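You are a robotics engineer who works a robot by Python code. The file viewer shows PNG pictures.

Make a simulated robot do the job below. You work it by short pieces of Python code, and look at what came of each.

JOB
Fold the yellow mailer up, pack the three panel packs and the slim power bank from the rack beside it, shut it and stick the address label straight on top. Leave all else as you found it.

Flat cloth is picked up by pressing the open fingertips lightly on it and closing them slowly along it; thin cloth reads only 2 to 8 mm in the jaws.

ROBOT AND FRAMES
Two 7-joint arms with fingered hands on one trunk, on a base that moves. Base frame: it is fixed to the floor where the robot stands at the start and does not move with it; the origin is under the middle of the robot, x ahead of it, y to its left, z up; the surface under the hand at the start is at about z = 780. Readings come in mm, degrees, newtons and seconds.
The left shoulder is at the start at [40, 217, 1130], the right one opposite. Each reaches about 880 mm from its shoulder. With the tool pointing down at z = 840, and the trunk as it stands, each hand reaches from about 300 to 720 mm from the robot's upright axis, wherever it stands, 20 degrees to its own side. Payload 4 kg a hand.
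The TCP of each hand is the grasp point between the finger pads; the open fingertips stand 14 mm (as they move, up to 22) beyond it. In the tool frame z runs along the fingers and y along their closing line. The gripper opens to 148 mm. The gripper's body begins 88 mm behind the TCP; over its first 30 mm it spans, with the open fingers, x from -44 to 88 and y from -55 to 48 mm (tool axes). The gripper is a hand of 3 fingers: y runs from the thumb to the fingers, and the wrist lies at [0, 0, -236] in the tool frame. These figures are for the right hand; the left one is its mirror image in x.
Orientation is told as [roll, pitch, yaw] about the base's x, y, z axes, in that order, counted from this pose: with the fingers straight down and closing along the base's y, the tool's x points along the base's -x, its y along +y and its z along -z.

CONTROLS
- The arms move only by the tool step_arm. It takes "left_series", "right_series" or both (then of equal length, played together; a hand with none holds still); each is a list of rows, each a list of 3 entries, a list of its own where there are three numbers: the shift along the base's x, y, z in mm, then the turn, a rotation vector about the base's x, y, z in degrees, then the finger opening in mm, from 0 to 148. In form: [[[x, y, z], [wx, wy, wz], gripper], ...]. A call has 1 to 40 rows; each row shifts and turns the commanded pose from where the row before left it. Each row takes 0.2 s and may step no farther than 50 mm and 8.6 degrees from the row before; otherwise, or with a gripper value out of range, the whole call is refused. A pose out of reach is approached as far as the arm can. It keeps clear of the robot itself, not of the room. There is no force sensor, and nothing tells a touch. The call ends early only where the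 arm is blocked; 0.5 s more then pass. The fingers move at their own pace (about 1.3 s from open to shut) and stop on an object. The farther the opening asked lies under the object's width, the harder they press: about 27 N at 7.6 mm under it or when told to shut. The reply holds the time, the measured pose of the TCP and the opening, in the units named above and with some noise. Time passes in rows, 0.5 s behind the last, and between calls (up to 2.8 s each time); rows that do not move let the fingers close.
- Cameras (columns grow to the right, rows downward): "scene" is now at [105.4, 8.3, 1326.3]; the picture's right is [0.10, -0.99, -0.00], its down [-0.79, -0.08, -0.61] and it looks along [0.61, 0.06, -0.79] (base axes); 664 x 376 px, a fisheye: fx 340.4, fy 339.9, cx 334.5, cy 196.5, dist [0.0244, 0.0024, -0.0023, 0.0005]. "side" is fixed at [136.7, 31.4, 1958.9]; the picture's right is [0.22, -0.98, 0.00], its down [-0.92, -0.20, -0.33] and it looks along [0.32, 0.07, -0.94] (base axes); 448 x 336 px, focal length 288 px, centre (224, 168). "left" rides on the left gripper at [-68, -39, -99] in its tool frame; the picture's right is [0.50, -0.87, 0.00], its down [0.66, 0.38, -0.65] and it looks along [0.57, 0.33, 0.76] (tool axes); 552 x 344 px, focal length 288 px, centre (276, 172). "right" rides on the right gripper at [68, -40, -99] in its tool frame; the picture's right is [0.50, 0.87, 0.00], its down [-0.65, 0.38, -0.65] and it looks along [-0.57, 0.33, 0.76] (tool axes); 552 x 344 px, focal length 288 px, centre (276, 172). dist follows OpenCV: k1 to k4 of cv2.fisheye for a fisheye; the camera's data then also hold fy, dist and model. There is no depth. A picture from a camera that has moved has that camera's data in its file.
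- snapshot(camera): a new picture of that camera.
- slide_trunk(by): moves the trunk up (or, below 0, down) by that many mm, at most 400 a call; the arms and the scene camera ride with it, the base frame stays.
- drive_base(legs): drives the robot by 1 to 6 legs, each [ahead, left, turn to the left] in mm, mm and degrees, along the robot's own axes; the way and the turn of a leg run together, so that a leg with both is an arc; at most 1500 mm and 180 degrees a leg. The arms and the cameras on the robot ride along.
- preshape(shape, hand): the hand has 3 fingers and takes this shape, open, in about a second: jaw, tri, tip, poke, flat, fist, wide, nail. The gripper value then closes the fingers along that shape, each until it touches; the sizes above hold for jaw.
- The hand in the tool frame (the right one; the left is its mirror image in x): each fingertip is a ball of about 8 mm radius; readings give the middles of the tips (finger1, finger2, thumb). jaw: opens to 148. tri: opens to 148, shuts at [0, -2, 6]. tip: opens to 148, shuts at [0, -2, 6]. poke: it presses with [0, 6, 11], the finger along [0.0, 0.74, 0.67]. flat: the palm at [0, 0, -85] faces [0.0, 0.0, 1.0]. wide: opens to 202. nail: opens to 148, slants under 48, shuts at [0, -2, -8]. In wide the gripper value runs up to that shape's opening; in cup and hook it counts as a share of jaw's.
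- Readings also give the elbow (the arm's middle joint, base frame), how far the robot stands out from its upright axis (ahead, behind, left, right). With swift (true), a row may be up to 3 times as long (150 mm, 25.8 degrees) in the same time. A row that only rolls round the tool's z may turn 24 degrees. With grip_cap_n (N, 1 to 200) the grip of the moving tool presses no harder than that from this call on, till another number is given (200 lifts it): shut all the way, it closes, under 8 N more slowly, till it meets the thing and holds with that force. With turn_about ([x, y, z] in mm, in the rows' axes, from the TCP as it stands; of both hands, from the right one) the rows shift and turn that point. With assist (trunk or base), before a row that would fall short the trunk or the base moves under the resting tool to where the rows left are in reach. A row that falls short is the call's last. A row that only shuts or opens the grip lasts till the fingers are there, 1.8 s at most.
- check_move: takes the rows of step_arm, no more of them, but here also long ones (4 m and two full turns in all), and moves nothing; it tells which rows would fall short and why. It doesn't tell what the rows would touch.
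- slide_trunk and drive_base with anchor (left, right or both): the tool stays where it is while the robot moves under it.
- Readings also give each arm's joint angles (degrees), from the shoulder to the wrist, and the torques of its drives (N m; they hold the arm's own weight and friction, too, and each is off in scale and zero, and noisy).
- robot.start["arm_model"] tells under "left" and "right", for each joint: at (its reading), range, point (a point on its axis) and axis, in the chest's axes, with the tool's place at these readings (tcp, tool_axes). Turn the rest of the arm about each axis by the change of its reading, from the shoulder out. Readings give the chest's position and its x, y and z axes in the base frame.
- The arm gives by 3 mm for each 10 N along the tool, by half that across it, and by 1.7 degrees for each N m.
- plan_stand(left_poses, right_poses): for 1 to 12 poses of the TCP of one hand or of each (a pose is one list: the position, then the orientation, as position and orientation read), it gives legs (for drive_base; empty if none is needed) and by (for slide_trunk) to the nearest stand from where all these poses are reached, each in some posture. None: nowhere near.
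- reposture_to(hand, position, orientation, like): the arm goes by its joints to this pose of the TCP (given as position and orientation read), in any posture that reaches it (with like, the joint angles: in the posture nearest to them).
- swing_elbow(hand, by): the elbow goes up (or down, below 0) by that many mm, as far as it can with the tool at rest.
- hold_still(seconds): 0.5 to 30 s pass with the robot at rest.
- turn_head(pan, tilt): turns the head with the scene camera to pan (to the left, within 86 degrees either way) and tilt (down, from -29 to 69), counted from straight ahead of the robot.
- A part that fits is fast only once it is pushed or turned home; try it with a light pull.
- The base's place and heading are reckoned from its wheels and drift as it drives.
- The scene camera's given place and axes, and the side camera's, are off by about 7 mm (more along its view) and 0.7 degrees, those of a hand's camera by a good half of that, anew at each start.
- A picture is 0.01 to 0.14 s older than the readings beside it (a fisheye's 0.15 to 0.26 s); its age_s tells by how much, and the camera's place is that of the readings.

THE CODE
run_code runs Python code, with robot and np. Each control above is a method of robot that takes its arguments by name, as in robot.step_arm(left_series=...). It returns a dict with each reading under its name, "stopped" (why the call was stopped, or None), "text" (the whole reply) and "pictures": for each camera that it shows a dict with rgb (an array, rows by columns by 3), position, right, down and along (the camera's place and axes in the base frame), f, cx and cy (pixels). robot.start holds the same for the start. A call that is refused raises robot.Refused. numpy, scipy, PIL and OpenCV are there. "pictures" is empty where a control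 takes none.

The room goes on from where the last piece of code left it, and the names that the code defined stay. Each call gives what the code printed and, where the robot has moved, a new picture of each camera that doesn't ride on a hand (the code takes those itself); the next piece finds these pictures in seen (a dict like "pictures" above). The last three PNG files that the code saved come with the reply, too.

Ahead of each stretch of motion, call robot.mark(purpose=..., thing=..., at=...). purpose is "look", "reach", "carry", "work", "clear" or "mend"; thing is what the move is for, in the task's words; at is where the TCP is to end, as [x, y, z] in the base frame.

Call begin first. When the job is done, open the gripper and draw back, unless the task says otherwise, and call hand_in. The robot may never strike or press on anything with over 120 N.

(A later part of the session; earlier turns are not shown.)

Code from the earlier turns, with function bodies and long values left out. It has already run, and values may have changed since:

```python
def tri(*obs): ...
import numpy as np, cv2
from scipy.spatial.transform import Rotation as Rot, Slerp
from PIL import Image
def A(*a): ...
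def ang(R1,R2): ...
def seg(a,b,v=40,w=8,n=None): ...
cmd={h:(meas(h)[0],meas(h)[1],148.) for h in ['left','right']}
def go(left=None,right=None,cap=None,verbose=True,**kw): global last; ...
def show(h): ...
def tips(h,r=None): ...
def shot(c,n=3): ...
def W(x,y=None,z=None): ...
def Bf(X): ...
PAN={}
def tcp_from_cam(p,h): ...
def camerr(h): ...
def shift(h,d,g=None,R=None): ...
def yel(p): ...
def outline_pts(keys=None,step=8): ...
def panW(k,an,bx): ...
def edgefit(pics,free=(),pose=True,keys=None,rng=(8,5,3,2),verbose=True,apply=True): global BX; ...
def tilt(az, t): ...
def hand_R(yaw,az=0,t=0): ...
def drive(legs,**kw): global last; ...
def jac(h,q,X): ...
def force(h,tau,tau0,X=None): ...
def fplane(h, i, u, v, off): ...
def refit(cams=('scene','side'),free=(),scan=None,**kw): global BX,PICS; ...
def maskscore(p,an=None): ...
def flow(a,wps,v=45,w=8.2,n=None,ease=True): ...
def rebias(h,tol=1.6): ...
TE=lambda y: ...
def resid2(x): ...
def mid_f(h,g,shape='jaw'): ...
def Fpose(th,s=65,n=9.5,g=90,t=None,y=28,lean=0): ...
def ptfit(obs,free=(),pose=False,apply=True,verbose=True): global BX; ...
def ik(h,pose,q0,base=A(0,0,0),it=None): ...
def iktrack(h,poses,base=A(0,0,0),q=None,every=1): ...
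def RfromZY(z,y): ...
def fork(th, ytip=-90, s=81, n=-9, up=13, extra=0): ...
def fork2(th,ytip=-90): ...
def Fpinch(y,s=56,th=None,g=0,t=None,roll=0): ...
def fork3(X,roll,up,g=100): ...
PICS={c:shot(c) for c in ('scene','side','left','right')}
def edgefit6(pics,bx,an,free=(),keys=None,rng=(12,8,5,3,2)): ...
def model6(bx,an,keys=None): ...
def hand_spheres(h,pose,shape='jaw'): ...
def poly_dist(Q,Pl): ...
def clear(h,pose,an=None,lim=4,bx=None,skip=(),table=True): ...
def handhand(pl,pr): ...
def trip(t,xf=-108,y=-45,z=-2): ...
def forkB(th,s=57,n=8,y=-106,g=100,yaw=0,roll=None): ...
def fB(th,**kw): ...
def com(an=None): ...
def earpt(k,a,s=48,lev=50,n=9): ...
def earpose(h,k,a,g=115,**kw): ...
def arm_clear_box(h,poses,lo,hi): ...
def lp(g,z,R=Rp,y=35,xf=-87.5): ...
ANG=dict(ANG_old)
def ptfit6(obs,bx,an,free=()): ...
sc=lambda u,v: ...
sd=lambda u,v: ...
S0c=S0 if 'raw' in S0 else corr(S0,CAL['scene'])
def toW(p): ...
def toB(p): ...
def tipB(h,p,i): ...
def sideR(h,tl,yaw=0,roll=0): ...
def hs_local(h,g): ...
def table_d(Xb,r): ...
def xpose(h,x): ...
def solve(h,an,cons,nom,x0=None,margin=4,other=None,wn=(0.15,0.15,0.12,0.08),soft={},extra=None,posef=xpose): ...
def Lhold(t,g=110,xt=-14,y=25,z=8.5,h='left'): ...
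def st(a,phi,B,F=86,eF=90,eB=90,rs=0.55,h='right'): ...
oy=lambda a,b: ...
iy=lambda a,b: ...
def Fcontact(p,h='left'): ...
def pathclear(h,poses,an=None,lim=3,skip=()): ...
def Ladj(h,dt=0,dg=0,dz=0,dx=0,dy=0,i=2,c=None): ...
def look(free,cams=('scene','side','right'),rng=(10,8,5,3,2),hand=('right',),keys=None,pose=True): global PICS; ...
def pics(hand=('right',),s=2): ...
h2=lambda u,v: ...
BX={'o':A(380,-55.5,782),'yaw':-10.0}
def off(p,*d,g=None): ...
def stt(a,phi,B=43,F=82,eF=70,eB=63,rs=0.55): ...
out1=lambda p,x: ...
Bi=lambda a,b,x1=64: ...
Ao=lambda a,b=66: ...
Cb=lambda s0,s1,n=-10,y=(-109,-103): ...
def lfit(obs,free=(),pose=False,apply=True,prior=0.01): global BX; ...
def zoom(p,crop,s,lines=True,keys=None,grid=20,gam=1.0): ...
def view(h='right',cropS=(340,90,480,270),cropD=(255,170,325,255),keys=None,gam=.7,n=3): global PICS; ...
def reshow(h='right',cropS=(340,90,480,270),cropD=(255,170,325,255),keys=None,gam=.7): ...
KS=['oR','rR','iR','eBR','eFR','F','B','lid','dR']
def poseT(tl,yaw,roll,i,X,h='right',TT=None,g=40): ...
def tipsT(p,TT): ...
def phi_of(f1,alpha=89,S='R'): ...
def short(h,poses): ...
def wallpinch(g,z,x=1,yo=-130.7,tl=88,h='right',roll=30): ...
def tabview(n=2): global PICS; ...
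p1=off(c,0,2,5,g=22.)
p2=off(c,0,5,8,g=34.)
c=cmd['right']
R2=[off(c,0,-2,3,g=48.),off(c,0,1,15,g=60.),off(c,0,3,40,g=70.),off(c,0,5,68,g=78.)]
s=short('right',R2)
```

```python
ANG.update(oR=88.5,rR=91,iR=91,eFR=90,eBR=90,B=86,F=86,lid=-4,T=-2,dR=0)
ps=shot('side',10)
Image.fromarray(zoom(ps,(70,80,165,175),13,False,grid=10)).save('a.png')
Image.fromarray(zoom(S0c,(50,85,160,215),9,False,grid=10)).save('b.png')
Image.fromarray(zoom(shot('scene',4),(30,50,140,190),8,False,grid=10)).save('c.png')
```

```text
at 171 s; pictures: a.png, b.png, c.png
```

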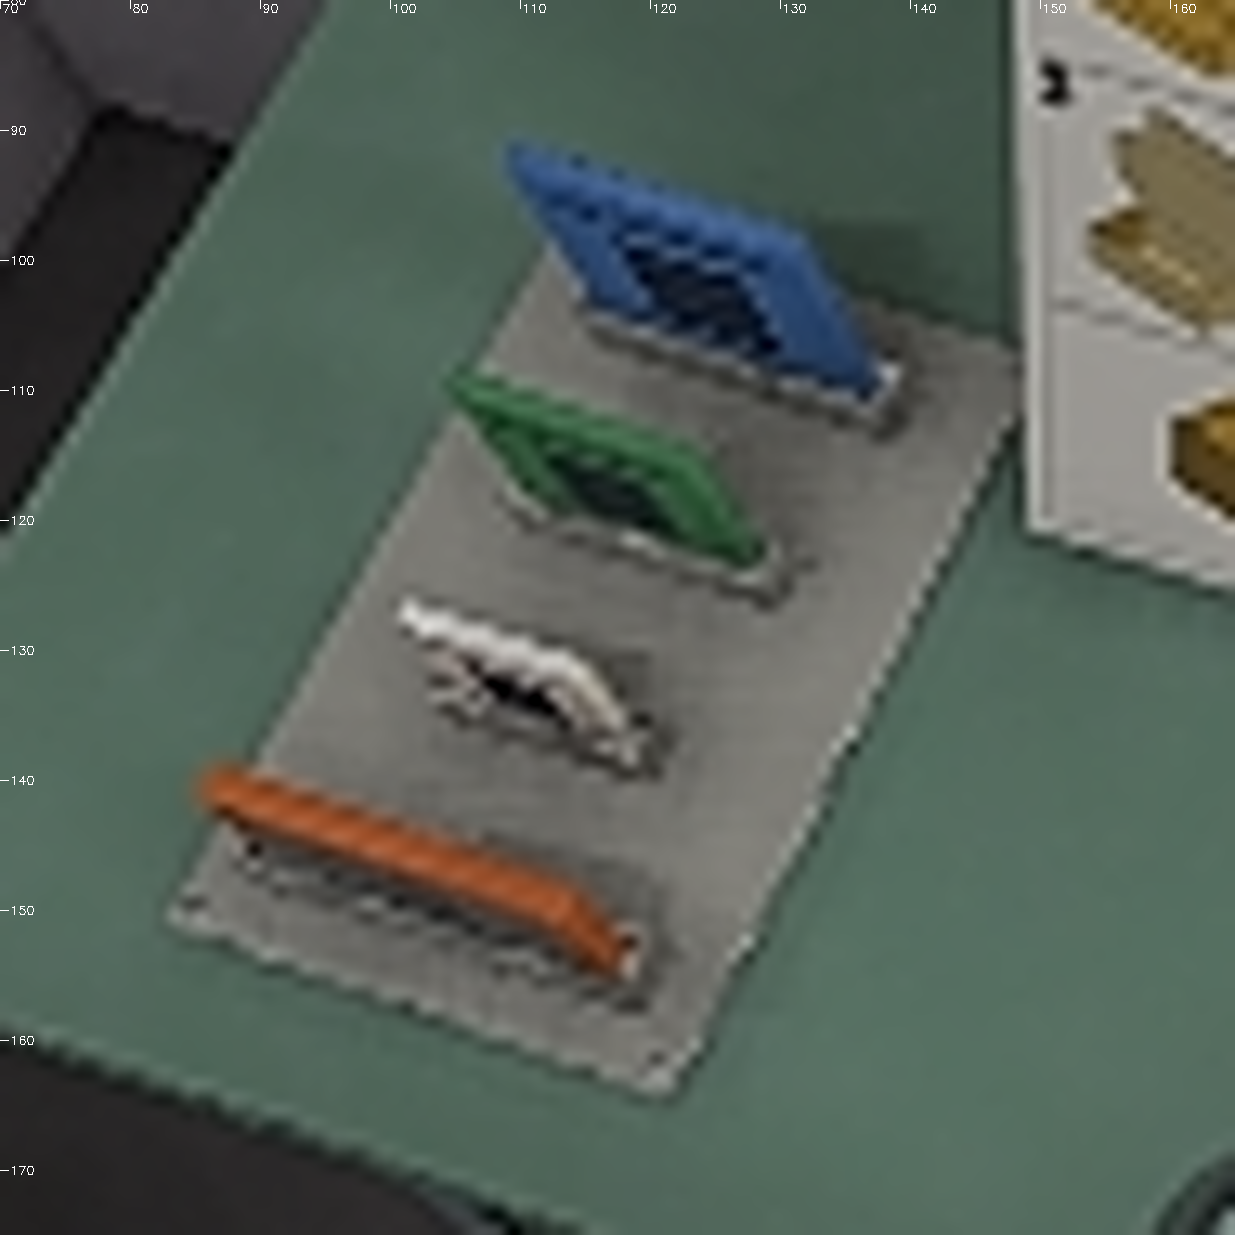

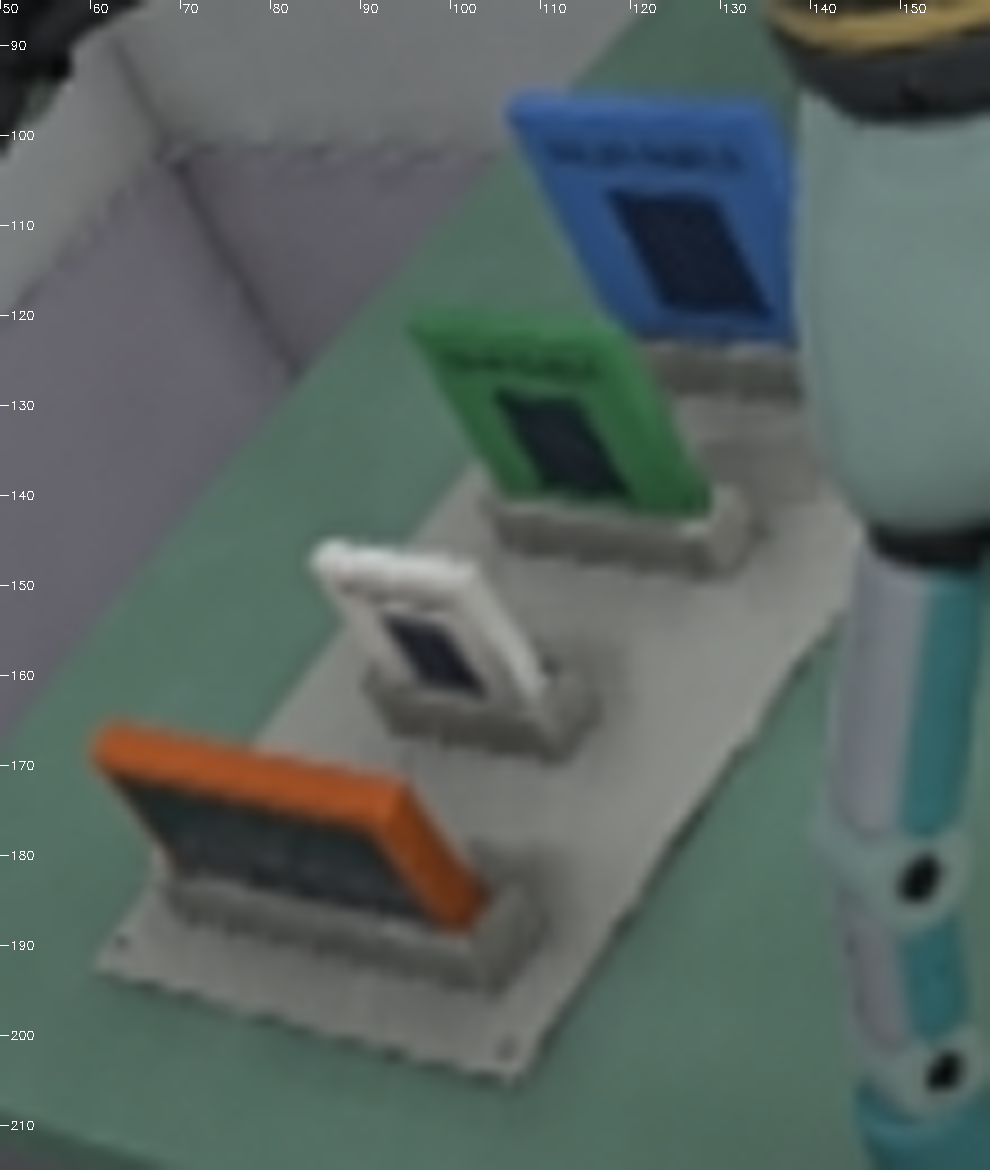

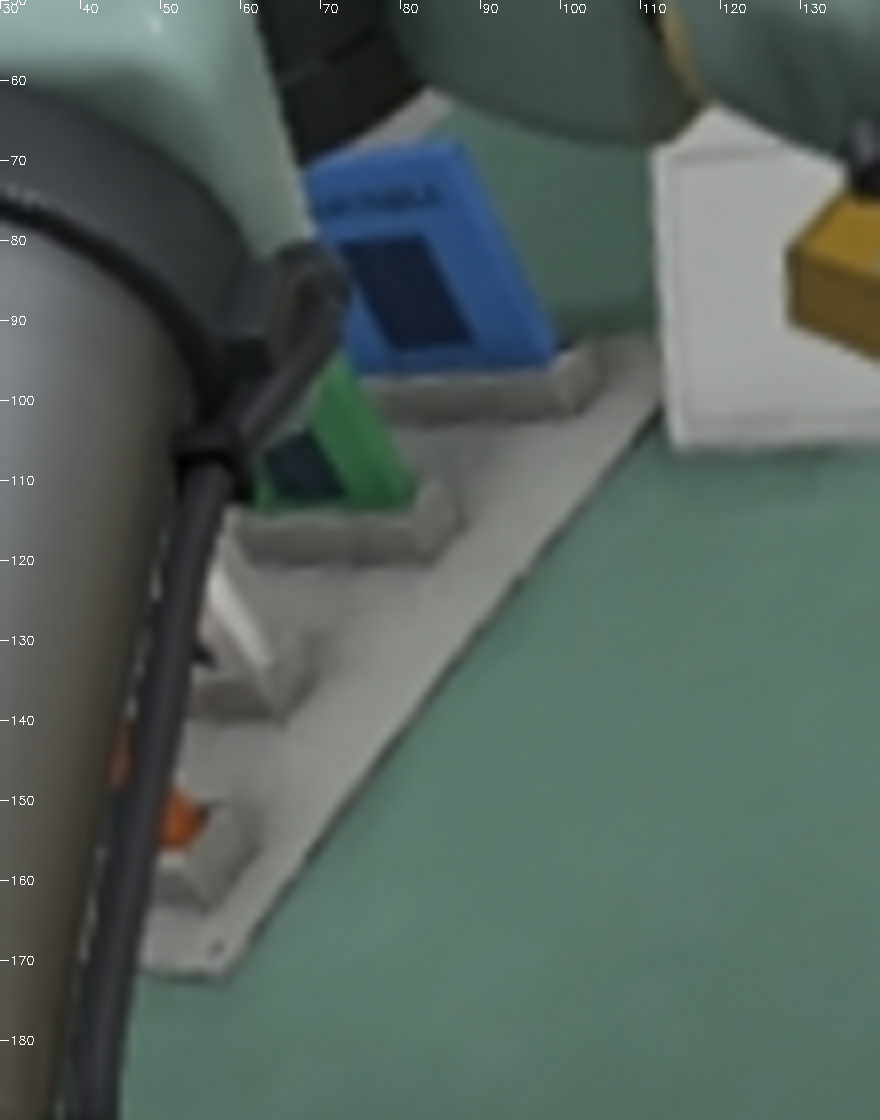

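```python
import inspect
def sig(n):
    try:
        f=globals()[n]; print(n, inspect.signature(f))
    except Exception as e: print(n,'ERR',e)
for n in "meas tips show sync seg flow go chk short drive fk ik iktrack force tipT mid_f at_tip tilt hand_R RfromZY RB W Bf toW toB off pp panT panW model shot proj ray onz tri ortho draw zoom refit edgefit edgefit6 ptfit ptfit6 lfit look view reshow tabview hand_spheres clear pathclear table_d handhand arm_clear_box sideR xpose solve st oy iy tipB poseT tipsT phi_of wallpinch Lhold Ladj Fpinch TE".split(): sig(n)
print(BX,ANG); print(PAN); print(KS)
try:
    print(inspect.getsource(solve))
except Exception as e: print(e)
```

```text
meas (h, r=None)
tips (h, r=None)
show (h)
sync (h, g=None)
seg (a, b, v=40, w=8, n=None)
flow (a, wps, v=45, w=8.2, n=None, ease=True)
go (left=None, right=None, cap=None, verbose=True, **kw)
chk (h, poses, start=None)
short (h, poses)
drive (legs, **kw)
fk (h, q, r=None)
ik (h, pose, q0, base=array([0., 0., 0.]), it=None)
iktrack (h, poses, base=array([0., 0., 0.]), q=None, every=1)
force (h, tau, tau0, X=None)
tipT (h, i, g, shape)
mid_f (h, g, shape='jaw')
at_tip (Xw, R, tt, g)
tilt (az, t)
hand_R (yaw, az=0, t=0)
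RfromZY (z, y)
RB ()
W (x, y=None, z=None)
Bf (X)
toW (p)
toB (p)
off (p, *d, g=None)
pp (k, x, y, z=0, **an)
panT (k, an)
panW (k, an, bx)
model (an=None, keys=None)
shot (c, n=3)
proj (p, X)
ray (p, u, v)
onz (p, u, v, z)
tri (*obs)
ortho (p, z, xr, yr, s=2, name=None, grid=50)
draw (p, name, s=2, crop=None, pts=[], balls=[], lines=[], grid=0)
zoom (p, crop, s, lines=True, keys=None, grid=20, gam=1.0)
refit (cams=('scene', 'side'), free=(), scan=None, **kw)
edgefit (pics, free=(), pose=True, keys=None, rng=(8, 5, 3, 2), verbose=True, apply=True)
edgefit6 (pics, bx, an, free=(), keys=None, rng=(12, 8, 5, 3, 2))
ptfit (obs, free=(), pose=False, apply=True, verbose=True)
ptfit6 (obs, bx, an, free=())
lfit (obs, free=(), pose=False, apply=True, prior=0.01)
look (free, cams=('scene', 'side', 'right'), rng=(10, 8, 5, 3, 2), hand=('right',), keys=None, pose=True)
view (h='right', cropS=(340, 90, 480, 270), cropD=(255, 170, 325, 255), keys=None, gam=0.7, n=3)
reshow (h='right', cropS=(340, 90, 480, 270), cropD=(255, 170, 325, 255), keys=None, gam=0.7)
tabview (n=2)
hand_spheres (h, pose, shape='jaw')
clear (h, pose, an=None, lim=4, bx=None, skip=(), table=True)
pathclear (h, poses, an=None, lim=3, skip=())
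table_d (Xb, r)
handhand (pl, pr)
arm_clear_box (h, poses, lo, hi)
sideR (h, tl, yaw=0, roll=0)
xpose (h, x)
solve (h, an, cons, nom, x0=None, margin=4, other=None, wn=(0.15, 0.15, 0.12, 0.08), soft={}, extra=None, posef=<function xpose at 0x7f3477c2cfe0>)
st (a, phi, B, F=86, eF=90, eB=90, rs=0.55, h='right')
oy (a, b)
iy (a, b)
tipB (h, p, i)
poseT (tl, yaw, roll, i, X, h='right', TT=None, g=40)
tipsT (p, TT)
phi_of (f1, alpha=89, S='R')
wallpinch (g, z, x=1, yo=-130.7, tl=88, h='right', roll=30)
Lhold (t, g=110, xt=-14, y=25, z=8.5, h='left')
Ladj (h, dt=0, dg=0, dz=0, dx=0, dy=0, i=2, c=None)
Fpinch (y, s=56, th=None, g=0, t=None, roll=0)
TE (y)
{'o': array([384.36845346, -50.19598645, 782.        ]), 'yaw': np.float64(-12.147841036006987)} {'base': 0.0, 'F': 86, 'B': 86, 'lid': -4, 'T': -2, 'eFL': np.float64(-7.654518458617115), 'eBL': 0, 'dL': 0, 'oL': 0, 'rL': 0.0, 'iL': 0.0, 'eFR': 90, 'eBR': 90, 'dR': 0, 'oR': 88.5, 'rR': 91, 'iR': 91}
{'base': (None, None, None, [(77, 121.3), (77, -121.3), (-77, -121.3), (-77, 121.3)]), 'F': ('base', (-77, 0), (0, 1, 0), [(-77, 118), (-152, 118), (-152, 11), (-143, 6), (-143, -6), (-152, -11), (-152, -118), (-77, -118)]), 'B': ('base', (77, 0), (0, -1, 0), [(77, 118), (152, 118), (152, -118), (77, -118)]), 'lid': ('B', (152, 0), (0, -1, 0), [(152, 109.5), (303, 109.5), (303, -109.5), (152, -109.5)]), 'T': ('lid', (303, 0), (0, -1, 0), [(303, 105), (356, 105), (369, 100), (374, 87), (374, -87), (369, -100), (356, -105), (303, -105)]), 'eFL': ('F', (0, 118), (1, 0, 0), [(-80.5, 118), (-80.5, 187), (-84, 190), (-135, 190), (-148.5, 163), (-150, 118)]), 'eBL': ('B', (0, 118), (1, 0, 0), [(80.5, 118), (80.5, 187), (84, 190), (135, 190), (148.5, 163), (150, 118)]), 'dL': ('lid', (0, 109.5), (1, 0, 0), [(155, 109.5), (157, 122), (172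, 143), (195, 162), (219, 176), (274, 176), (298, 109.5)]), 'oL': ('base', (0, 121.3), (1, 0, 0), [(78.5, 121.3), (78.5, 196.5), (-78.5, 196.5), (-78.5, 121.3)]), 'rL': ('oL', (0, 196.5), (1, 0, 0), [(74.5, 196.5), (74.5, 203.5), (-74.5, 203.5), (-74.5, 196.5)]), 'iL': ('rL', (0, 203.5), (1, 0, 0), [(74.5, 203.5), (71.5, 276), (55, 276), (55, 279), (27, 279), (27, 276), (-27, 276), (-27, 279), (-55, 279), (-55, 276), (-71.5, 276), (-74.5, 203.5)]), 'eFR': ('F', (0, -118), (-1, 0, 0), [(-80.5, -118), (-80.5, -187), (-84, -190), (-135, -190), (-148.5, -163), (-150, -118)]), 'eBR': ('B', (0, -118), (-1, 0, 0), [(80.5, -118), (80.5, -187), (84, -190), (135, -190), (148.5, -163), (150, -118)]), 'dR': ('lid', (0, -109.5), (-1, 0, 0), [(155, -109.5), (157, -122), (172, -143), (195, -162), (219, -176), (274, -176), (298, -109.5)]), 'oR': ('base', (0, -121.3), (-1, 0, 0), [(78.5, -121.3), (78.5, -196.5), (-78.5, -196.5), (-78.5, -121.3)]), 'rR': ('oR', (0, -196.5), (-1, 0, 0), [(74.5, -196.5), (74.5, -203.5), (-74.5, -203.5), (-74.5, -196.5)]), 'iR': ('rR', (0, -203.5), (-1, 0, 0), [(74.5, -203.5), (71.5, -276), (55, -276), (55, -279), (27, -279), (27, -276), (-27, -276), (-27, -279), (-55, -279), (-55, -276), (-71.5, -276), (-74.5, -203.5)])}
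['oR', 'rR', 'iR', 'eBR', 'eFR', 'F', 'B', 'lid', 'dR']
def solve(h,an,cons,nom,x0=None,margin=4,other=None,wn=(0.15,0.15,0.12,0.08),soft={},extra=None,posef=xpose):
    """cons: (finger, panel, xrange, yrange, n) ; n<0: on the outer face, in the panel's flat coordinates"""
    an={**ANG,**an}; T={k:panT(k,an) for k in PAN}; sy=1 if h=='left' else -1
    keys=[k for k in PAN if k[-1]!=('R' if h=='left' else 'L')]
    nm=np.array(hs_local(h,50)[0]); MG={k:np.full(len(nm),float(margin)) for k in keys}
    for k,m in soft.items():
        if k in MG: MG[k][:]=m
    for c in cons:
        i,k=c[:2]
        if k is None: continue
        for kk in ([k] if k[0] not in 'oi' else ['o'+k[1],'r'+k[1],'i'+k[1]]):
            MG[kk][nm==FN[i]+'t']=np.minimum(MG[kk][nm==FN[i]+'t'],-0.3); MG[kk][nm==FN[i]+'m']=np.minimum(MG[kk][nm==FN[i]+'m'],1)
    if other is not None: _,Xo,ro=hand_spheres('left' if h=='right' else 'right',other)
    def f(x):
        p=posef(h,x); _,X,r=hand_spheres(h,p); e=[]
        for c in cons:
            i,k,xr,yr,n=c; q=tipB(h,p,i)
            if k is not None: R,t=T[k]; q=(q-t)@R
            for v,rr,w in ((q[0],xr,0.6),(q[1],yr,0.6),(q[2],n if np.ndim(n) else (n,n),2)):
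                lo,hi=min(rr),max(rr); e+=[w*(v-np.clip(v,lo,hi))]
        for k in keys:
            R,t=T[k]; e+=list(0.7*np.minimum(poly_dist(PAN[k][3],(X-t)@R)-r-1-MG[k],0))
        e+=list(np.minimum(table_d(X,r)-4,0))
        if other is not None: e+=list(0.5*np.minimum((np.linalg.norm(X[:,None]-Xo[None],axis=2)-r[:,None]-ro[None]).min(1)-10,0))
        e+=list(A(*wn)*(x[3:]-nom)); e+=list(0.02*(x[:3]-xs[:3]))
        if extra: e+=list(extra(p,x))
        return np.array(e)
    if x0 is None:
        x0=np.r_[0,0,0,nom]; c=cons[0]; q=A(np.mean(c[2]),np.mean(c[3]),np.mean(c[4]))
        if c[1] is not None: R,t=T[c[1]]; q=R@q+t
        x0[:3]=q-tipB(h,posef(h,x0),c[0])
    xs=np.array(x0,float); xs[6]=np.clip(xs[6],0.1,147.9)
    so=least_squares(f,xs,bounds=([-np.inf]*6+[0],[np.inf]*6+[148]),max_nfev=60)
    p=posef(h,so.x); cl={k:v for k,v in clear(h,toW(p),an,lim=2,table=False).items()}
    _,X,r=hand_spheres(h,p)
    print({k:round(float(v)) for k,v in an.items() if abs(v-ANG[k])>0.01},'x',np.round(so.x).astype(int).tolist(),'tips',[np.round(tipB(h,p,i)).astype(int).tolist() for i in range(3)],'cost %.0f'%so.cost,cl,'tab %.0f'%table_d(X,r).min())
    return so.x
at 171 s; pictures: none, as the robot has not moved
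```

```python
from PIL import Image
ps_=shot('side'); sc_=shot('scene')
im1=zoom(sc_,(150,40,520,330),3,lines=True,keys=list(PAN)); im2=zoom(ps_,(130,90,370,290),4,lines=True,keys=list(PAN))
print(type(im1))
im1.save('a.png'); im2.save('b.png')
show('left'); show('right')
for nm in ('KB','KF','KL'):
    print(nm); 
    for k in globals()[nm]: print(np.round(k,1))
```

```text
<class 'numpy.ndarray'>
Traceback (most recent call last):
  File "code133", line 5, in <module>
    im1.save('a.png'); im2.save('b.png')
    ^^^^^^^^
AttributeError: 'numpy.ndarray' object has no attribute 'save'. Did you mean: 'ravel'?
at 171 s; pictures: none, as the robot has not moved
```

```python
Image.fromarray(im1).save('a.png'); Image.fromarray(im2).save('b.png')
show('left'); show('right')
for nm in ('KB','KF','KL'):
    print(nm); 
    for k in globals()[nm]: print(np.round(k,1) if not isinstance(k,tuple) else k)
```

```text
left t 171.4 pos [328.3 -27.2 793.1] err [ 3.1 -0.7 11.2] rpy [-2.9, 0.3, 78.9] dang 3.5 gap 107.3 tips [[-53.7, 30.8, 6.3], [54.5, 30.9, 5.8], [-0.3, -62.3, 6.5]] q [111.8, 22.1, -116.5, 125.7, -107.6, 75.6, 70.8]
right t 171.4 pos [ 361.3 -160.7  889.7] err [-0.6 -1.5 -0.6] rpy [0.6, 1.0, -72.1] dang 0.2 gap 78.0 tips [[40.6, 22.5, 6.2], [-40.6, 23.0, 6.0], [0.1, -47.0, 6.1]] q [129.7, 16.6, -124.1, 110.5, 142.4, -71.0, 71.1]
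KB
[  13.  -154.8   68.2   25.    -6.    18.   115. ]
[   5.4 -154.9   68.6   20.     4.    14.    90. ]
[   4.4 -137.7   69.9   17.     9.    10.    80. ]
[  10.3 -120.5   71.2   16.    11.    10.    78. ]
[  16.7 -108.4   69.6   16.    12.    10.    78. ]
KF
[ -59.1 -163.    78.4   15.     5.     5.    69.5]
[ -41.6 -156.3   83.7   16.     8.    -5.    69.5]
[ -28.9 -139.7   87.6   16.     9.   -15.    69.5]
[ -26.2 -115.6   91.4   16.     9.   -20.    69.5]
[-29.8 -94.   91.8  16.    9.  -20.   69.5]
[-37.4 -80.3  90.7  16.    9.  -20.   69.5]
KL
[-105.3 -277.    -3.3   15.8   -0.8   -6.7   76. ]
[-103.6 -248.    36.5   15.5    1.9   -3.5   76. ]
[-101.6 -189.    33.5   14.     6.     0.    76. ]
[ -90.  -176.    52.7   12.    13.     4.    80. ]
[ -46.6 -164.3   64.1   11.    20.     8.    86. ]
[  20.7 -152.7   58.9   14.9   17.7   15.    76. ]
at 171 s; pictures: a.png, b.png
```

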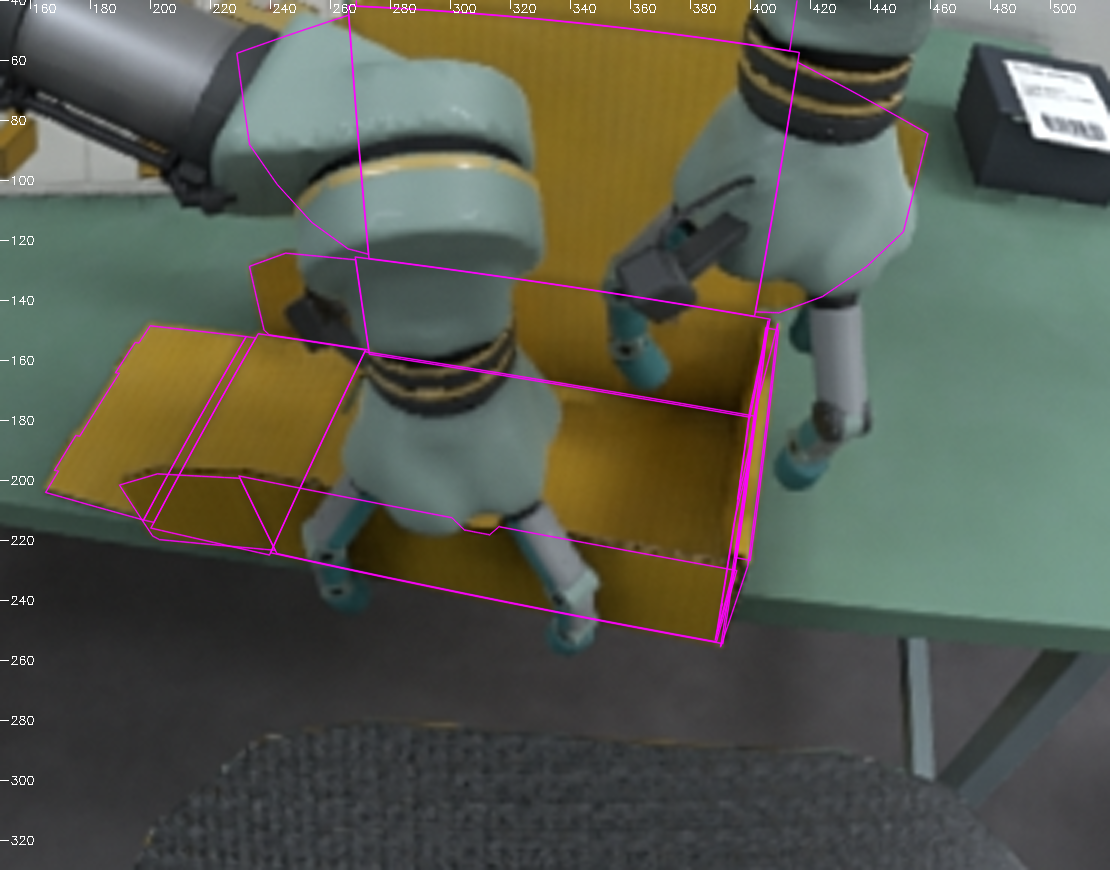

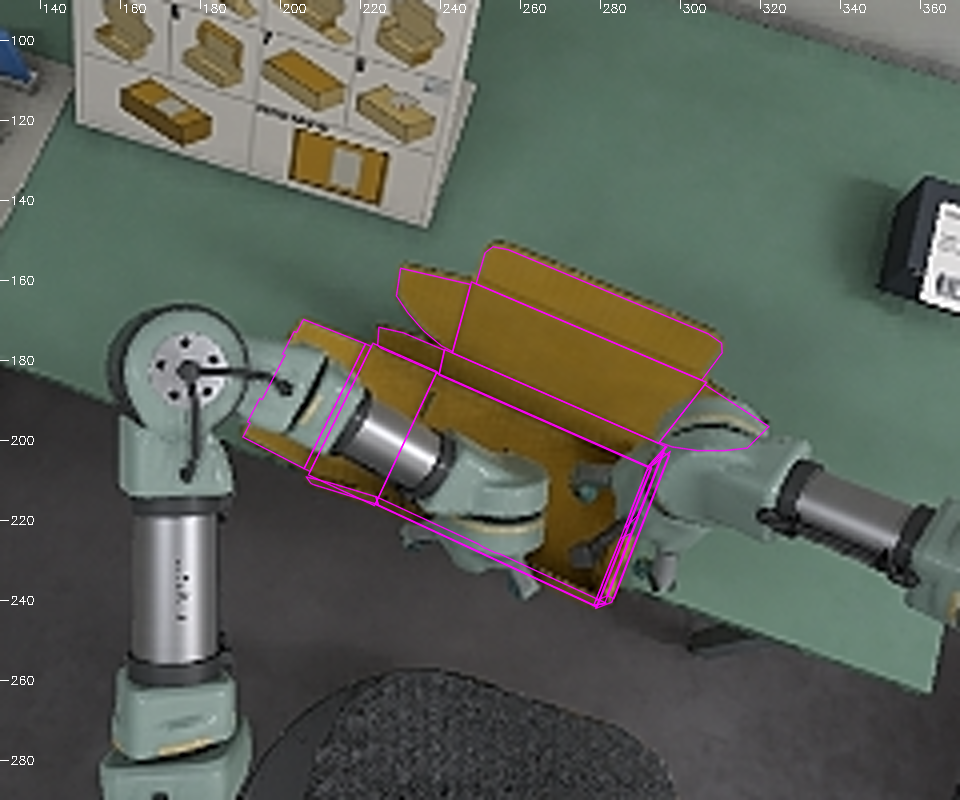

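```python
for k in ('eFL',): print(ANG[k])
KBL=[];x0=None
for e,s,nom in ((0,(38,46),(16,2,10,80)),(30,(38,46),(16,3,10,80)),(60,(36,44),(16,6,10,80)),(90,(34,42),(16,9,10,80)),(120,(34,42),(16,11,10,80)),(141,(36,44),(16,12,10,80))):
    x0=solve('left',{'eBL':e},[(1,'eBL',(118,126),(118+s[0],118+s[1]),-10)],A(*nom),x0=x0,margin=7)
    KBL.append(x0)
KFL=[];x0=None
for e,s,nom in ((-8,(38,46),(16,5,0,80)),(30,(38,46),(16,8,-5,80)),(60,(36,44),(16,9,-12,80)),(90,(34,42),(16,9,-18,80)),(120,(34,42),(16,9,-20,80)),(141,(36,44),(16,9,-20,80))):
    x0=solve('left',{'eBL':72,'eFL':e},[(2,'eFL',(-126,-118),(118+s[0],118+s[1]),-10)],A(*nom),x0=x0,margin=7)
    KFL.append(x0)
```

```text
-7.654518458617115
{} x [42, 165, 53, 16, 2, 10, 80] tips [[25, 147, 95], [89, 160, 43], [11, 171, 16]] cost 0 {'f2t-eBL': 0} tab 9
{'eBL': 30} x [22, 162, 55, 16, 3, 10, 79] tips [[5, 144, 96], [69, 156, 45], [-9, 168, 17]] cost 0 {'f2t-eBL': 0} tab 11
{'eBL': 60} x [7, 153, 56, 16, 6, 10, 80] tips [[-12, 136, 98], [54, 144, 46], [-24, 160, 18]] cost 0 {'f2t-eBL': 0} tab 12
{'eBL': 90} x [0, 138, 56, 16, 9, 10, 80] tips [[-20, 123, 98], [46, 127, 46], [-30, 148, 19]] cost 0 {'f2t-eBL': 0} tab 12
{'eBL': 120} x [0, 122, 56, 16, 11, 10, 80] tips [[-20, 107, 98], [46, 109, 46], [-30, 132, 19]] cost 0 {'f2t-eBL': 0} tab 12
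{'eBL': 141} x [1, 106, 56, 16, 11, 10, 81] tips [[-19, 91, 99], [48, 93, 46], [-29, 116, 18]] cost 0 {'f2t-eBL': 0, 'f2m-eBL': 1} tab 12
{'eFL': -8, 'eBL': 72} x [-70, 153, 85, 15, -6, 4, 72] tips [[-88, 135, 122], [-25, 153, 80], [-95, 154, 47]] cost 2 {'tht-eFL': 0, 'thm-eFL': 0} tab 46
{'eFL': 30, 'eBL': 72} x [-50, 147, 86, 16, 8, -5, 80] tips [[-80, 134, 122], [-3, 133, 89], [-69, 156, 42]] cost 0 {'tht-eFL': 0} tab 36
{'eFL': 60, 'eBL': 72} x [-40, 135, 88, 16, 9, -12, 80] tips [[-74, 125, 121], [6, 119, 96], [-53, 144, 42]] cost 0 {'tht-eFL': 0} tab 35
{'eFL': 90, 'eBL': 72} x [-37, 119, 90, 16, 9, -18, 80] tips [[-75, 110, 119], [7, 102, 102], [-46, 127, 42]] cost 0 {'tht-eFL': 0} tab 36
{'eFL': 120, 'eBL': 72} x [-39, 101, 90, 16, 9, -20, 80] tips [[-78, 92, 118], [5, 83, 104], [-46, 109, 42]] cost 0 {'tht-eFL': 0} tab 36
{'eFL': 141, 'eBL': 72} x [-43, 88, 90, 16, 9, -20, 80] tips [[-82, 79, 118], [1, 70, 104], [-50, 96, 42]] cost 0 {'tht-eFL': 0} tab 35
at 171 s; pictures: none, as the robot has not moved
```

```python
C={'oTL':((85.5,140.5),(61,168)),'oTR':((113.5,149),(94,173)),'wTL':((101,127),(85,146.5)),'wTR':((113.5,131),(102,149)),'gTL':((104.5,109.5),(96,120.5)),'gTR':((123,115),(118,121.5)),'bTL':((109,92),(106.5,96.5)),'bTR':((131.5,98.5),(135,97)),'pL':((82.8,150.5),(60.5,192.5)),'pR':((121.5,164.5),(107.5,205))}
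for k,(a,b) in C.items(): print(k,tri((ps,*a),(S0c,*b)))
Image.fromarray(zoom(ps_,(60,70,160,180),9,lines=False,grid=10)).save('a.png')
Image.fromarray(zoom(sc_,(0,40,200,240),5,lines=False,grid=10)).save('b.png')
```

```text
oTL (array([507.19587551, 725.06646627, 847.02374705]), [array([ 0., -0.]), array([-0.1,  0.1])])
oTR (array([496.12839232, 594.92882917, 847.6763026 ]), [array([ 0.1, -0. ]), array([-0.1,  0.1])])
wTL (array([579.59038896, 682.15513192, 850.75841355]), [array([-0.2,  0.1]), array([ 0.3, -0.2])])
wTR (array([578.03668044, 626.3618822 , 842.34080243]), [array([ 0.2, -0.1]), array([-0.3,  0.2])])
gTL (array([656.02769306, 685.29073163, 870.22108229]), [array([ 0.2, -0.1]), array([-0.3,  0.2])])
gTR (array([646.34003995, 597.32164603, 872.51158423]), [array([ 0., -0.]), array([-0.,  0.])])
bTL (array([730.24187308, 683.72214839, 893.35202199]), [array([-0.,  0.]), array([ 0., -0.])])
bTR (array([722.70606271, 579.09562609, 890.07451719]), [array([ 0.1, -0. ]), array([-0.2,  0.1])])
pL (array([480.1245721 , 760.44863097, 780.52846196]), [array([-0.1,  0.1]), array([ 0.2, -0.2])])
pR (array([455.53543637, 568.55433226, 782.66247997]), [array([ 0.1, -0.1]), array([-0.1,  0.1])])
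at 171 s; pictures: a.png, b.png
```

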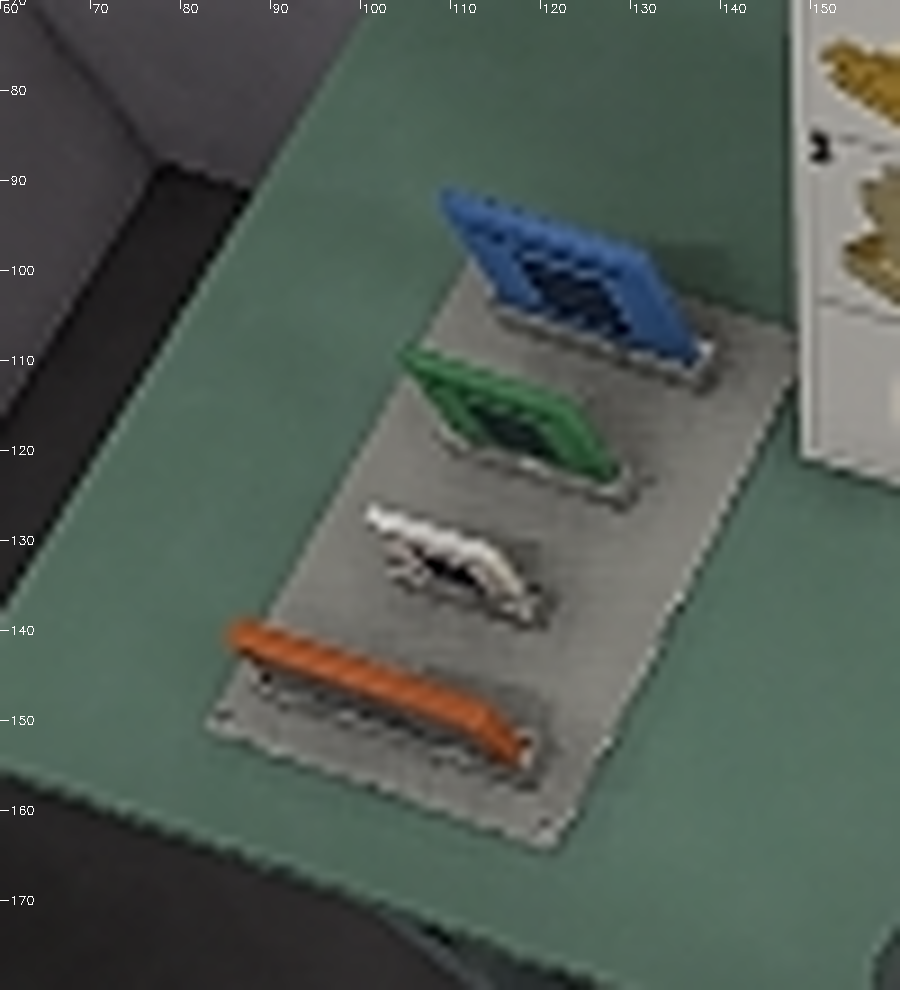

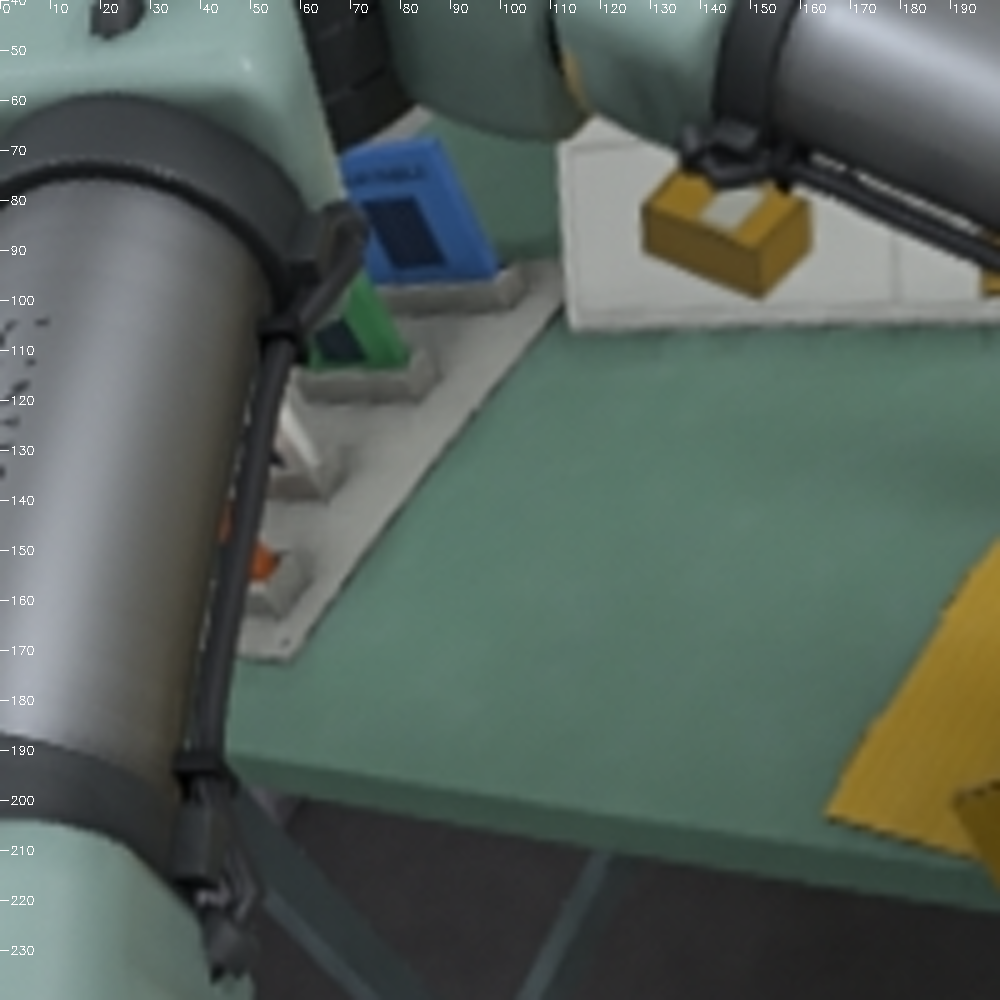

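```python
RACK=(A(450,560,780),A(780,770,895))
a=cmd['left']; ab=toB(a); print(np.round(ab[0],1),a[2])
XL=lambda *x: toW(xpose('left',A(*x)))
pre=KBL[0].copy(); pre[0]+=8
print('angle',ang(a[1],XL(*pre)[1]))
def mix(p,q,t): return Slerp([0,1],Rot.from_matrix(np.array([p[1],q[1]])))(t).as_matrix()
up=off(a,0,0,25); up2=off(a,0,4,112,g=100)
tg=XL(*pre)
w1=(W(-35,110,150),mix(a,tg,0.25),90.); w2=(W(-5,215,125),mix(a,tg,0.62),80.); w3=(W(48,240,68),mix(a,tg,0.97),80.); w4=XL(pre[0]+2,200,pre[2]+3,*pre[3:])
PL=flow(a,[up,up2,w1,w2,w3,w4,tg],v=40,w=8.2)
print(len(PL),short('left',PL)); print(pathclear('left',PL,lim=8))
for p,(q,e,pts) in zip(PL,iktrack('left',PL)): print(np.round(toB(p)[0]).astype(int),np.round(q).astype(int),np.round(e,1),np.round(pts[3]).astype(int) if len(pts)>3 else '',handhand(p,cmd['right']))
print(arm_clear_box('left',PL,*RACK))
```

```text
[-62.9  10.7  -0.1] 108.0
angle 138.64182559802902
22 every row is in reach
{0: {'f1t-F': 4, 'f1m-F': 0, 'f1p-F': 6, 'f2t-F': 3, 'f2m-F': 0, 'f2p-F': 5}, 1: {'f1t-F': 2, 'f2t-F': 1}, 21: {'f2t-eBL': 8, 'tht-oL': 7}}
[-63  11  38] [ 114   22 -114  122 -100   79   62] 0.0 [ 328  231 1161] ('wrist', 'cam', 23)
[-63  12  77] [ 118   23 -112  121  -95   82   58] 0.0 [ 317  237 1184] ('body', 'cam', 21)
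[-63  15 113] [ 122   24 -110  119  -91   86   54] 0.0 [ 304  245 1204] ('body', 'cam', 17)
[-60  28 127] [ 122   27 -109  115  -86   90   51] 0.0 [ 300  262 1200] ('f2p', 'cam', 21)
[-53  51 138] [ 121   31 -110  110  -83   94   47] 0.0 [ 294  283 1194] ('f2p', 'cam', 38)
[-44  79 146] [ 121   34 -112  104  -80   98   42] 0.0 [ 288  303 1187] ('f2m', 'cam', 69)
[-37 104 150] [ 120   37 -114   99  -78  103   38] 0.0 [ 284  318 1178] ('f2m', 'f1p', 87)
[-32 123 150] [ 119   39 -116   94  -76  106   37] 0.0 [ 282  328 1168] ('f2m', 'f1p', 105)
[-27 143 148] [ 118   40 -117   89  -75  110   35] 0.0 [ 281  338 1157] ('f2t', 'f1p', 125)
[-24 163 144] [ 116   42 -119   84  -73  114   34] 0.0 [ 279  346 1146] ('f2t', 'f1p', 146)
[-20 181 140] [ 114   43 -120   79  -72  117   33] 0.0 [ 279  353 1135] ('f2t', 'f1p', 167)
[-16 197 135] [ 112   44 -121   74  -70  120   32] 0.0 [ 279  358 1123] ('f2t', 'f1p', 187)
[-10 209 129] [ 110   45 -122   69  -68  123   32] 0.0 [ 281  360 1111] ('f2t', 'f1p', 203)
[ -4 216 124] [ 107   45 -123   65  -66  125   34] 0.0 [ 284  361 1098] ('f2t', 'f1p', 216)
[  6 222 117] [ 104   45 -123   60  -63  127   36] 0.0 [ 288  359 1084] ('f2t', 'f1p', 229)
[ 17 227 109] [ 101   44 -123   55  -60  129   38] 0.0 [ 292  356 1069] ('f2t', 'f1m', 243)
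[ 29 232  99] [  97   43 -123   50  -57  130   41] 0.0 [ 296  354 1053] ('f1t', 'f1p', 252)
[ 38 236  89] [  94   43 -122   46  -53  129   46] 0.0 [ 297  353 1037] ('f1t', 'f1p', 255)
[ 45 239  78] [  92   44 -122   46  -47  126   53] 0.0 [ 294  358 1024] ('f1t', 'f1m', 258)
[ 48 240  67] [  90   47 -121   48  -40  119   61] 0.0 [ 285  369 1016] ('f1t', 'f1m', 260)
[ 52 203  57] [  90   48 -121   59  -32  104   71] 0.0 [ 279  377 1016] ('f1t', 'f1m', 226)
[ 50 165  53] [  91   49 -120   67  -27   93   77] 0.0 [ 277  379 1020] ('f1t', 'f1m', 188)
('wrist', 109)
at 171 s; pictures: scene, side
```

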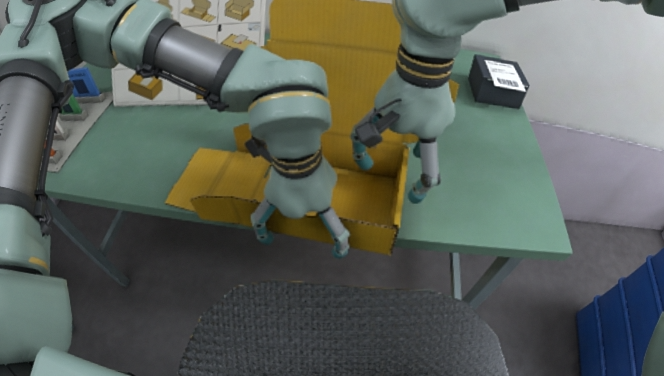

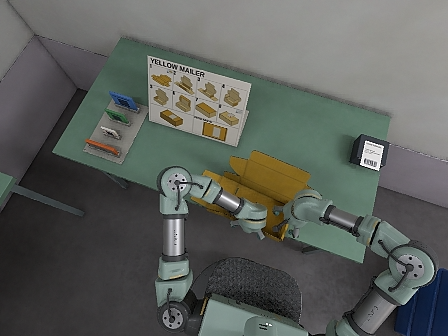

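```python
print(robot.start['arm_model']['left']['joints'][5] if 'joints' in robot.start['arm_model']['left'] else robot.start['arm_model']['left'])
up=off(a,-1,0,22); up1=off(a,-12,10,65,g=108); up2=off(a,-14,35,112,g=100)
w1=(W(-45,110,145),mix(a,tg,0.30),90.); w2=(W(-12,200,125),mix(a,tg,0.68),80.); w3=(W(46,232,70),mix(a,tg,0.98),80.); w4=XL(pre[0]+3,200,pre[2]+4,*pre[3:]); tg=XL(pre[0],pre[1],pre[2]+1,*pre[3:])
PL=flow(a,[up,up1,up2,w1,w2,w3,w4,tg],v=40,w=8.2)
print(len(PL),short('left',PL)); print(pathclear('left',PL,lim=10))
print(max(q[5] for q,e,pts in iktrack('left',PL)))
for y in (-42,-50,-58):
  for g in (70,80):
    pr=toW((A(8,y,14),toB(cmd['right'])[1],g)); print(y,g,[np.round(tipB('right',toB(pr),i)).tolist() for i in range(3)],clear('right',pr,lim=25,table=False),[handhand(XL(*k),pr)[2] for k in KBL+KFL])
```

```text
{'at': [96.58, 50.78, -77.89, 124.55, -121.85, 127.0, -59.49], 'range': [[-66.0, 170.0], [-23.0, 147.0], [-147.0, 147.0], [2.0, 144.0], [-164.0, 164.0], [-164.0, 164.0], [-172.0, 172.0]], 'point': [[35.2, 146.2, 1.0], [35.2, 216.3, 1.0], [104.0, 301.2, 9.3], [286.4, 480.7, 37.5], [335.9, 405.0, 62.5], [381.8, 225.8, 100.8], [382.2, 225.8, 45.8]], 'axis': [[0.0, -1.0, -0.0002], [-0.1188, -0.0002, 0.9929], [-0.6278, -0.7747, -0.0753], [0.2775, -0.1324, -0.9515], [-0.2429, 0.9486, -0.2029], [0.4354, 0.7464, 0.5033], [-0.0073, 0.0001, 1.0]], 'slides': [False, False, False, False, False, False, False], 'tcp': [383.5, 225.8, -134.9], 'tool_axes': [[-1.0, -0.0007, -0.0073], [-0.0007, 1.0, -0.0001], [0.0073, -0.0001, -1.0]]}
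22 every row is in reach
{0: {'f1t-F': 8, 'f1m-F': 5, 'f1p-F': 9, 'f2t-F': 8, 'f2m-F': 4, 'f2p-F': 8}, 21: {'f2t-eBL': 7, 'tht-oL': 8, 'thm-oL': 9, 'thm-rL': 9, 'thm-iL': 10}}
121.86403935052194
-42 70 [[8.0, 2.0, 9.0], [46.0, -64.0, 7.0], [-30.0, -64.0, 7.0]] {'f1t-base': 0, 'f1m-base': 20, 'f2t-base': -1, 'f2m-base': 19, 'tht-base': -1, 'thm-base': 20, 'f2t-B': 16, 'f2m-B': 11, 'f2p-B': 10, 'f2m-lid': 19, 'f2p-lid': 14} [116, 112, 106, 96, 81, 67, 107, 100, 88, 74, 58, 46]
-42 80 [[8.0, 7.0, 9.0], [50.0, -66.0, 7.0], [-34.0, -66.0, 7.0]] {'f1t-base': 0, 'f1m-base': 21, 'f2t-base': -1, 'f2m-base': 19, 'tht-base': -1, 'thm-base': 21, 'thp-F': 25, 'f2t-B': 13, 'f2m-B': 9, 'f2p-B': 9, 'f2m-lid': 18, 'f2p-lid': 13} [115, 111, 105, 94, 80, 66, 107, 99, 87, 73, 57, 45]
-50 70 [[8.0, -6.0, 9.0], [46.0, -72.0, 7.0], [-30.0, -72.0, 7.0]] {'f1t-base': 0, 'f1m-base': 20, 'f2t-base': -1, 'f2m-base': 19, 'tht-base': -1, 'thm-base': 20, 'f2t-B': 16, 'f2m-B': 11, 'f2p-B': 10, 'f2m-lid': 19, 'f2p-lid': 14, 'f2p-rR': 25, 'thp-rR': 25, 'f2m-iR': 24, 'f2p-iR': 23, 'thm-iR': 25, 'thp-iR': 23} [124, 120, 114, 103, 88, 74, 115, 108, 96, 81, 65, 53]
-50 80 [[8.0, -1.0, 9.0], [50.0, -74.0, 7.0], [-34.0, -74.0, 7.0]] {'f1t-base': 0, 'f1m-base': 21, 'f2t-base': -1, 'f2m-base': 19, 'tht-base': -1, 'thm-base': 21, 'thp-F': 25, 'f2t-B': 13, 'f2m-B': 9, 'f2p-B': 9, 'f2m-lid': 18, 'f2p-lid': 13, 'thp-eFR': 24, 'f2p-eBR': 24, 'f2p-rR': 24, 'thp-rR': 24, 'f2m-iR': 23, 'f2p-iR': 22, 'thm-iR': 24, 'thp-iR': 22} [122, 119, 113, 102, 87, 72, 115, 106, 94, 80, 64, 52]
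-58 70 [[8.0, -14.0, 9.0], [46.0, -80.0, 7.0], [-30.0, -80.0, 7.0]] {'f1t-base': 0, 'f1m-base': 20, 'f2t-base': -1, 'f2m-base': 19, 'tht-base': -1, 'thm-base': 20, 'f2t-B': 16, 'f2m-B': 11, 'f2p-B': 10, 'f2m-lid': 19, 'f2p-lid': 14, 'thm-eFR': 19, 'thp-eFR': 17, 'f2t-eBR': 24, 'f2m-eBR': 18, 'f2p-eBR': 17, 'f2p-dR': 23, 'f2m-oR': 23, 'f2p-oR': 22, 'thm-oR': 23, 'thp-oR': 22, 'f2m-rR': 23, 'f2p-rR': 17, 'thm-rR': 23, 'thp-rR': 17, 'f2t-iR': 22, 'f2m-iR': 16, 'f2p-iR': 15, 'tht-iR': 24, 'thm-iR': 17, 'thp-iR': 15} [131, 128, 122, 110, 96, 81, 123, 115, 103, 89, 73, 61]
-58 80 [[8.0, -9.0, 9.0], [50.0, -82.0, 7.0], [-34.0, -82.0, 7.0]] {'f1t-base': 0, 'f1m-base': 21, 'f2t-base': -1, 'f2m-base': 19, 'tht-base': -1, 'thm-base': 21, 'thp-F': 25, 'f2t-B': 13, 'f2m-B': 9, 'f2p-B': 9, 'f2m-lid': 18, 'f2p-lid': 13, 'tht-eFR': 23, 'thm-eFR': 18, 'thp-eFR': 16, 'f2t-eBR': 22, 'f2m-eBR': 17, 'f2p-eBR': 16, 'f2p-dR': 21, 'f2m-oR': 22, 'f2p-oR': 21, 'thm-oR': 22, 'thp-oR': 21, 'f2m-rR': 22, 'f2p-rR': 16, 'thm-rR': 22, 'thp-rR': 16, 'f2t-iR': 20, 'f2m-iR': 15, 'f2p-iR': 14, 'tht-iR': 22, 'thm-iR': 16, 'thp-iR': 14} [130, 126, 120, 109, 94, 80, 123, 114, 102, 87, 71, 60]
at 171 s; pictures: scene, side
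```

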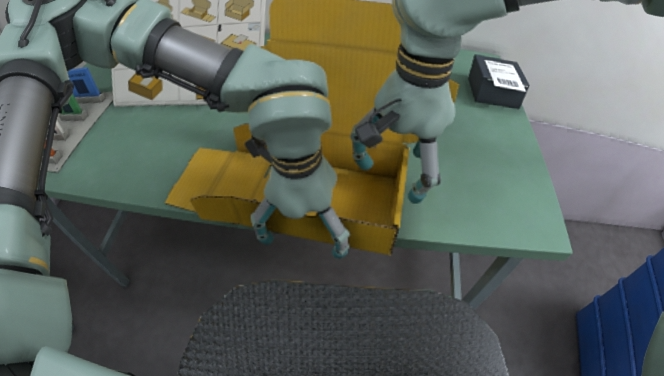

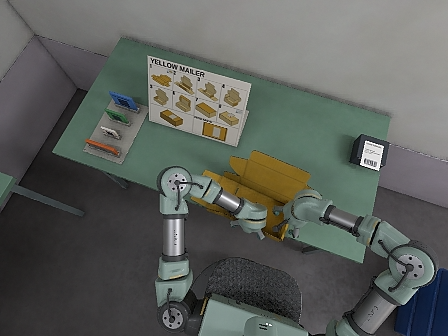

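```python
print(clear('right',cmd['right'],lim=22,table=False))
robot.mark(purpose='reach',thing='yellow mailer, left back ear',at=np.round(tg[0]).tolist())
go(left=PL)
KS=['oL','rL','iL','eBL','eFL','F','B','lid','dL','base']
CS=(150,90,330,250); CD=(170,145,260,235)
def reshow(h='left',cropS=None,cropD=None,keys=None,gam=.7):
    keys=keys or KS; cropS=cropS or CS; cropD=cropD or CD
    Image.fromarray(np.hstack([zoom(PICS['scene'],cropS,4,False,gam=gam),zoom(PICS['scene'],cropS,4,keys=keys,gam=gam)])).save('a.png')
    Image.fromarray(np.hstack([zoom(PICS['side'],cropD,8,False,gam=gam,grid=10),zoom(PICS['side'],cropD,8,keys=keys,gam=gam,grid=10)])).save('b.png')
    o='left' if h=='right' else 'right'
    Image.fromarray(np.vstack([zoom(PICS[h],None,2,keys=keys,gam=gam),zoom(PICS[o],None,2,keys=keys,gam=gam)])).save('c.png')
def view(h='left',cropS=None,cropD=None,keys=None,gam=.7,n=3):
    global PICS
    PICS={c:shot(c,n) for c in('scene','side','right','left')}
    reshow(h,cropS,cropD,keys,gam)
    for hh in cmd: print(hh,[np.round(Bf(q),1).tolist() for q in tips(hh)])
view()
```

```text
{'f2t-oR': 20, 'tht-oR': 20, 'f2t-rR': 20, 'tht-rR': 20}
left t 177.1 pos [466.6 100.7 836.9] err [-1.2 -0.2  0.6] rpy [69.5, -38.7, 179.2] dang 0.6 gap 79.9 tips [[-42.0, 23.7, 5.8], [42.1, 24.0, 6.5], [-0.4, -48.0, 5.7]] q [91.5, 50.1, -119.9, 70.2, -26.8, 91.1, 79.1]
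left [[31.6, 147.4, 96.9], [96.1, 159.6, 44.3], [17.3, 170.2, 18.5]]
right [[0.4, -66.1, 103.0], [41.2, -136.3, 101.8], [-39.8, -135.8, 101.8]]
at 177 s; pictures: scene, side, a.png, b.png, c.png
```

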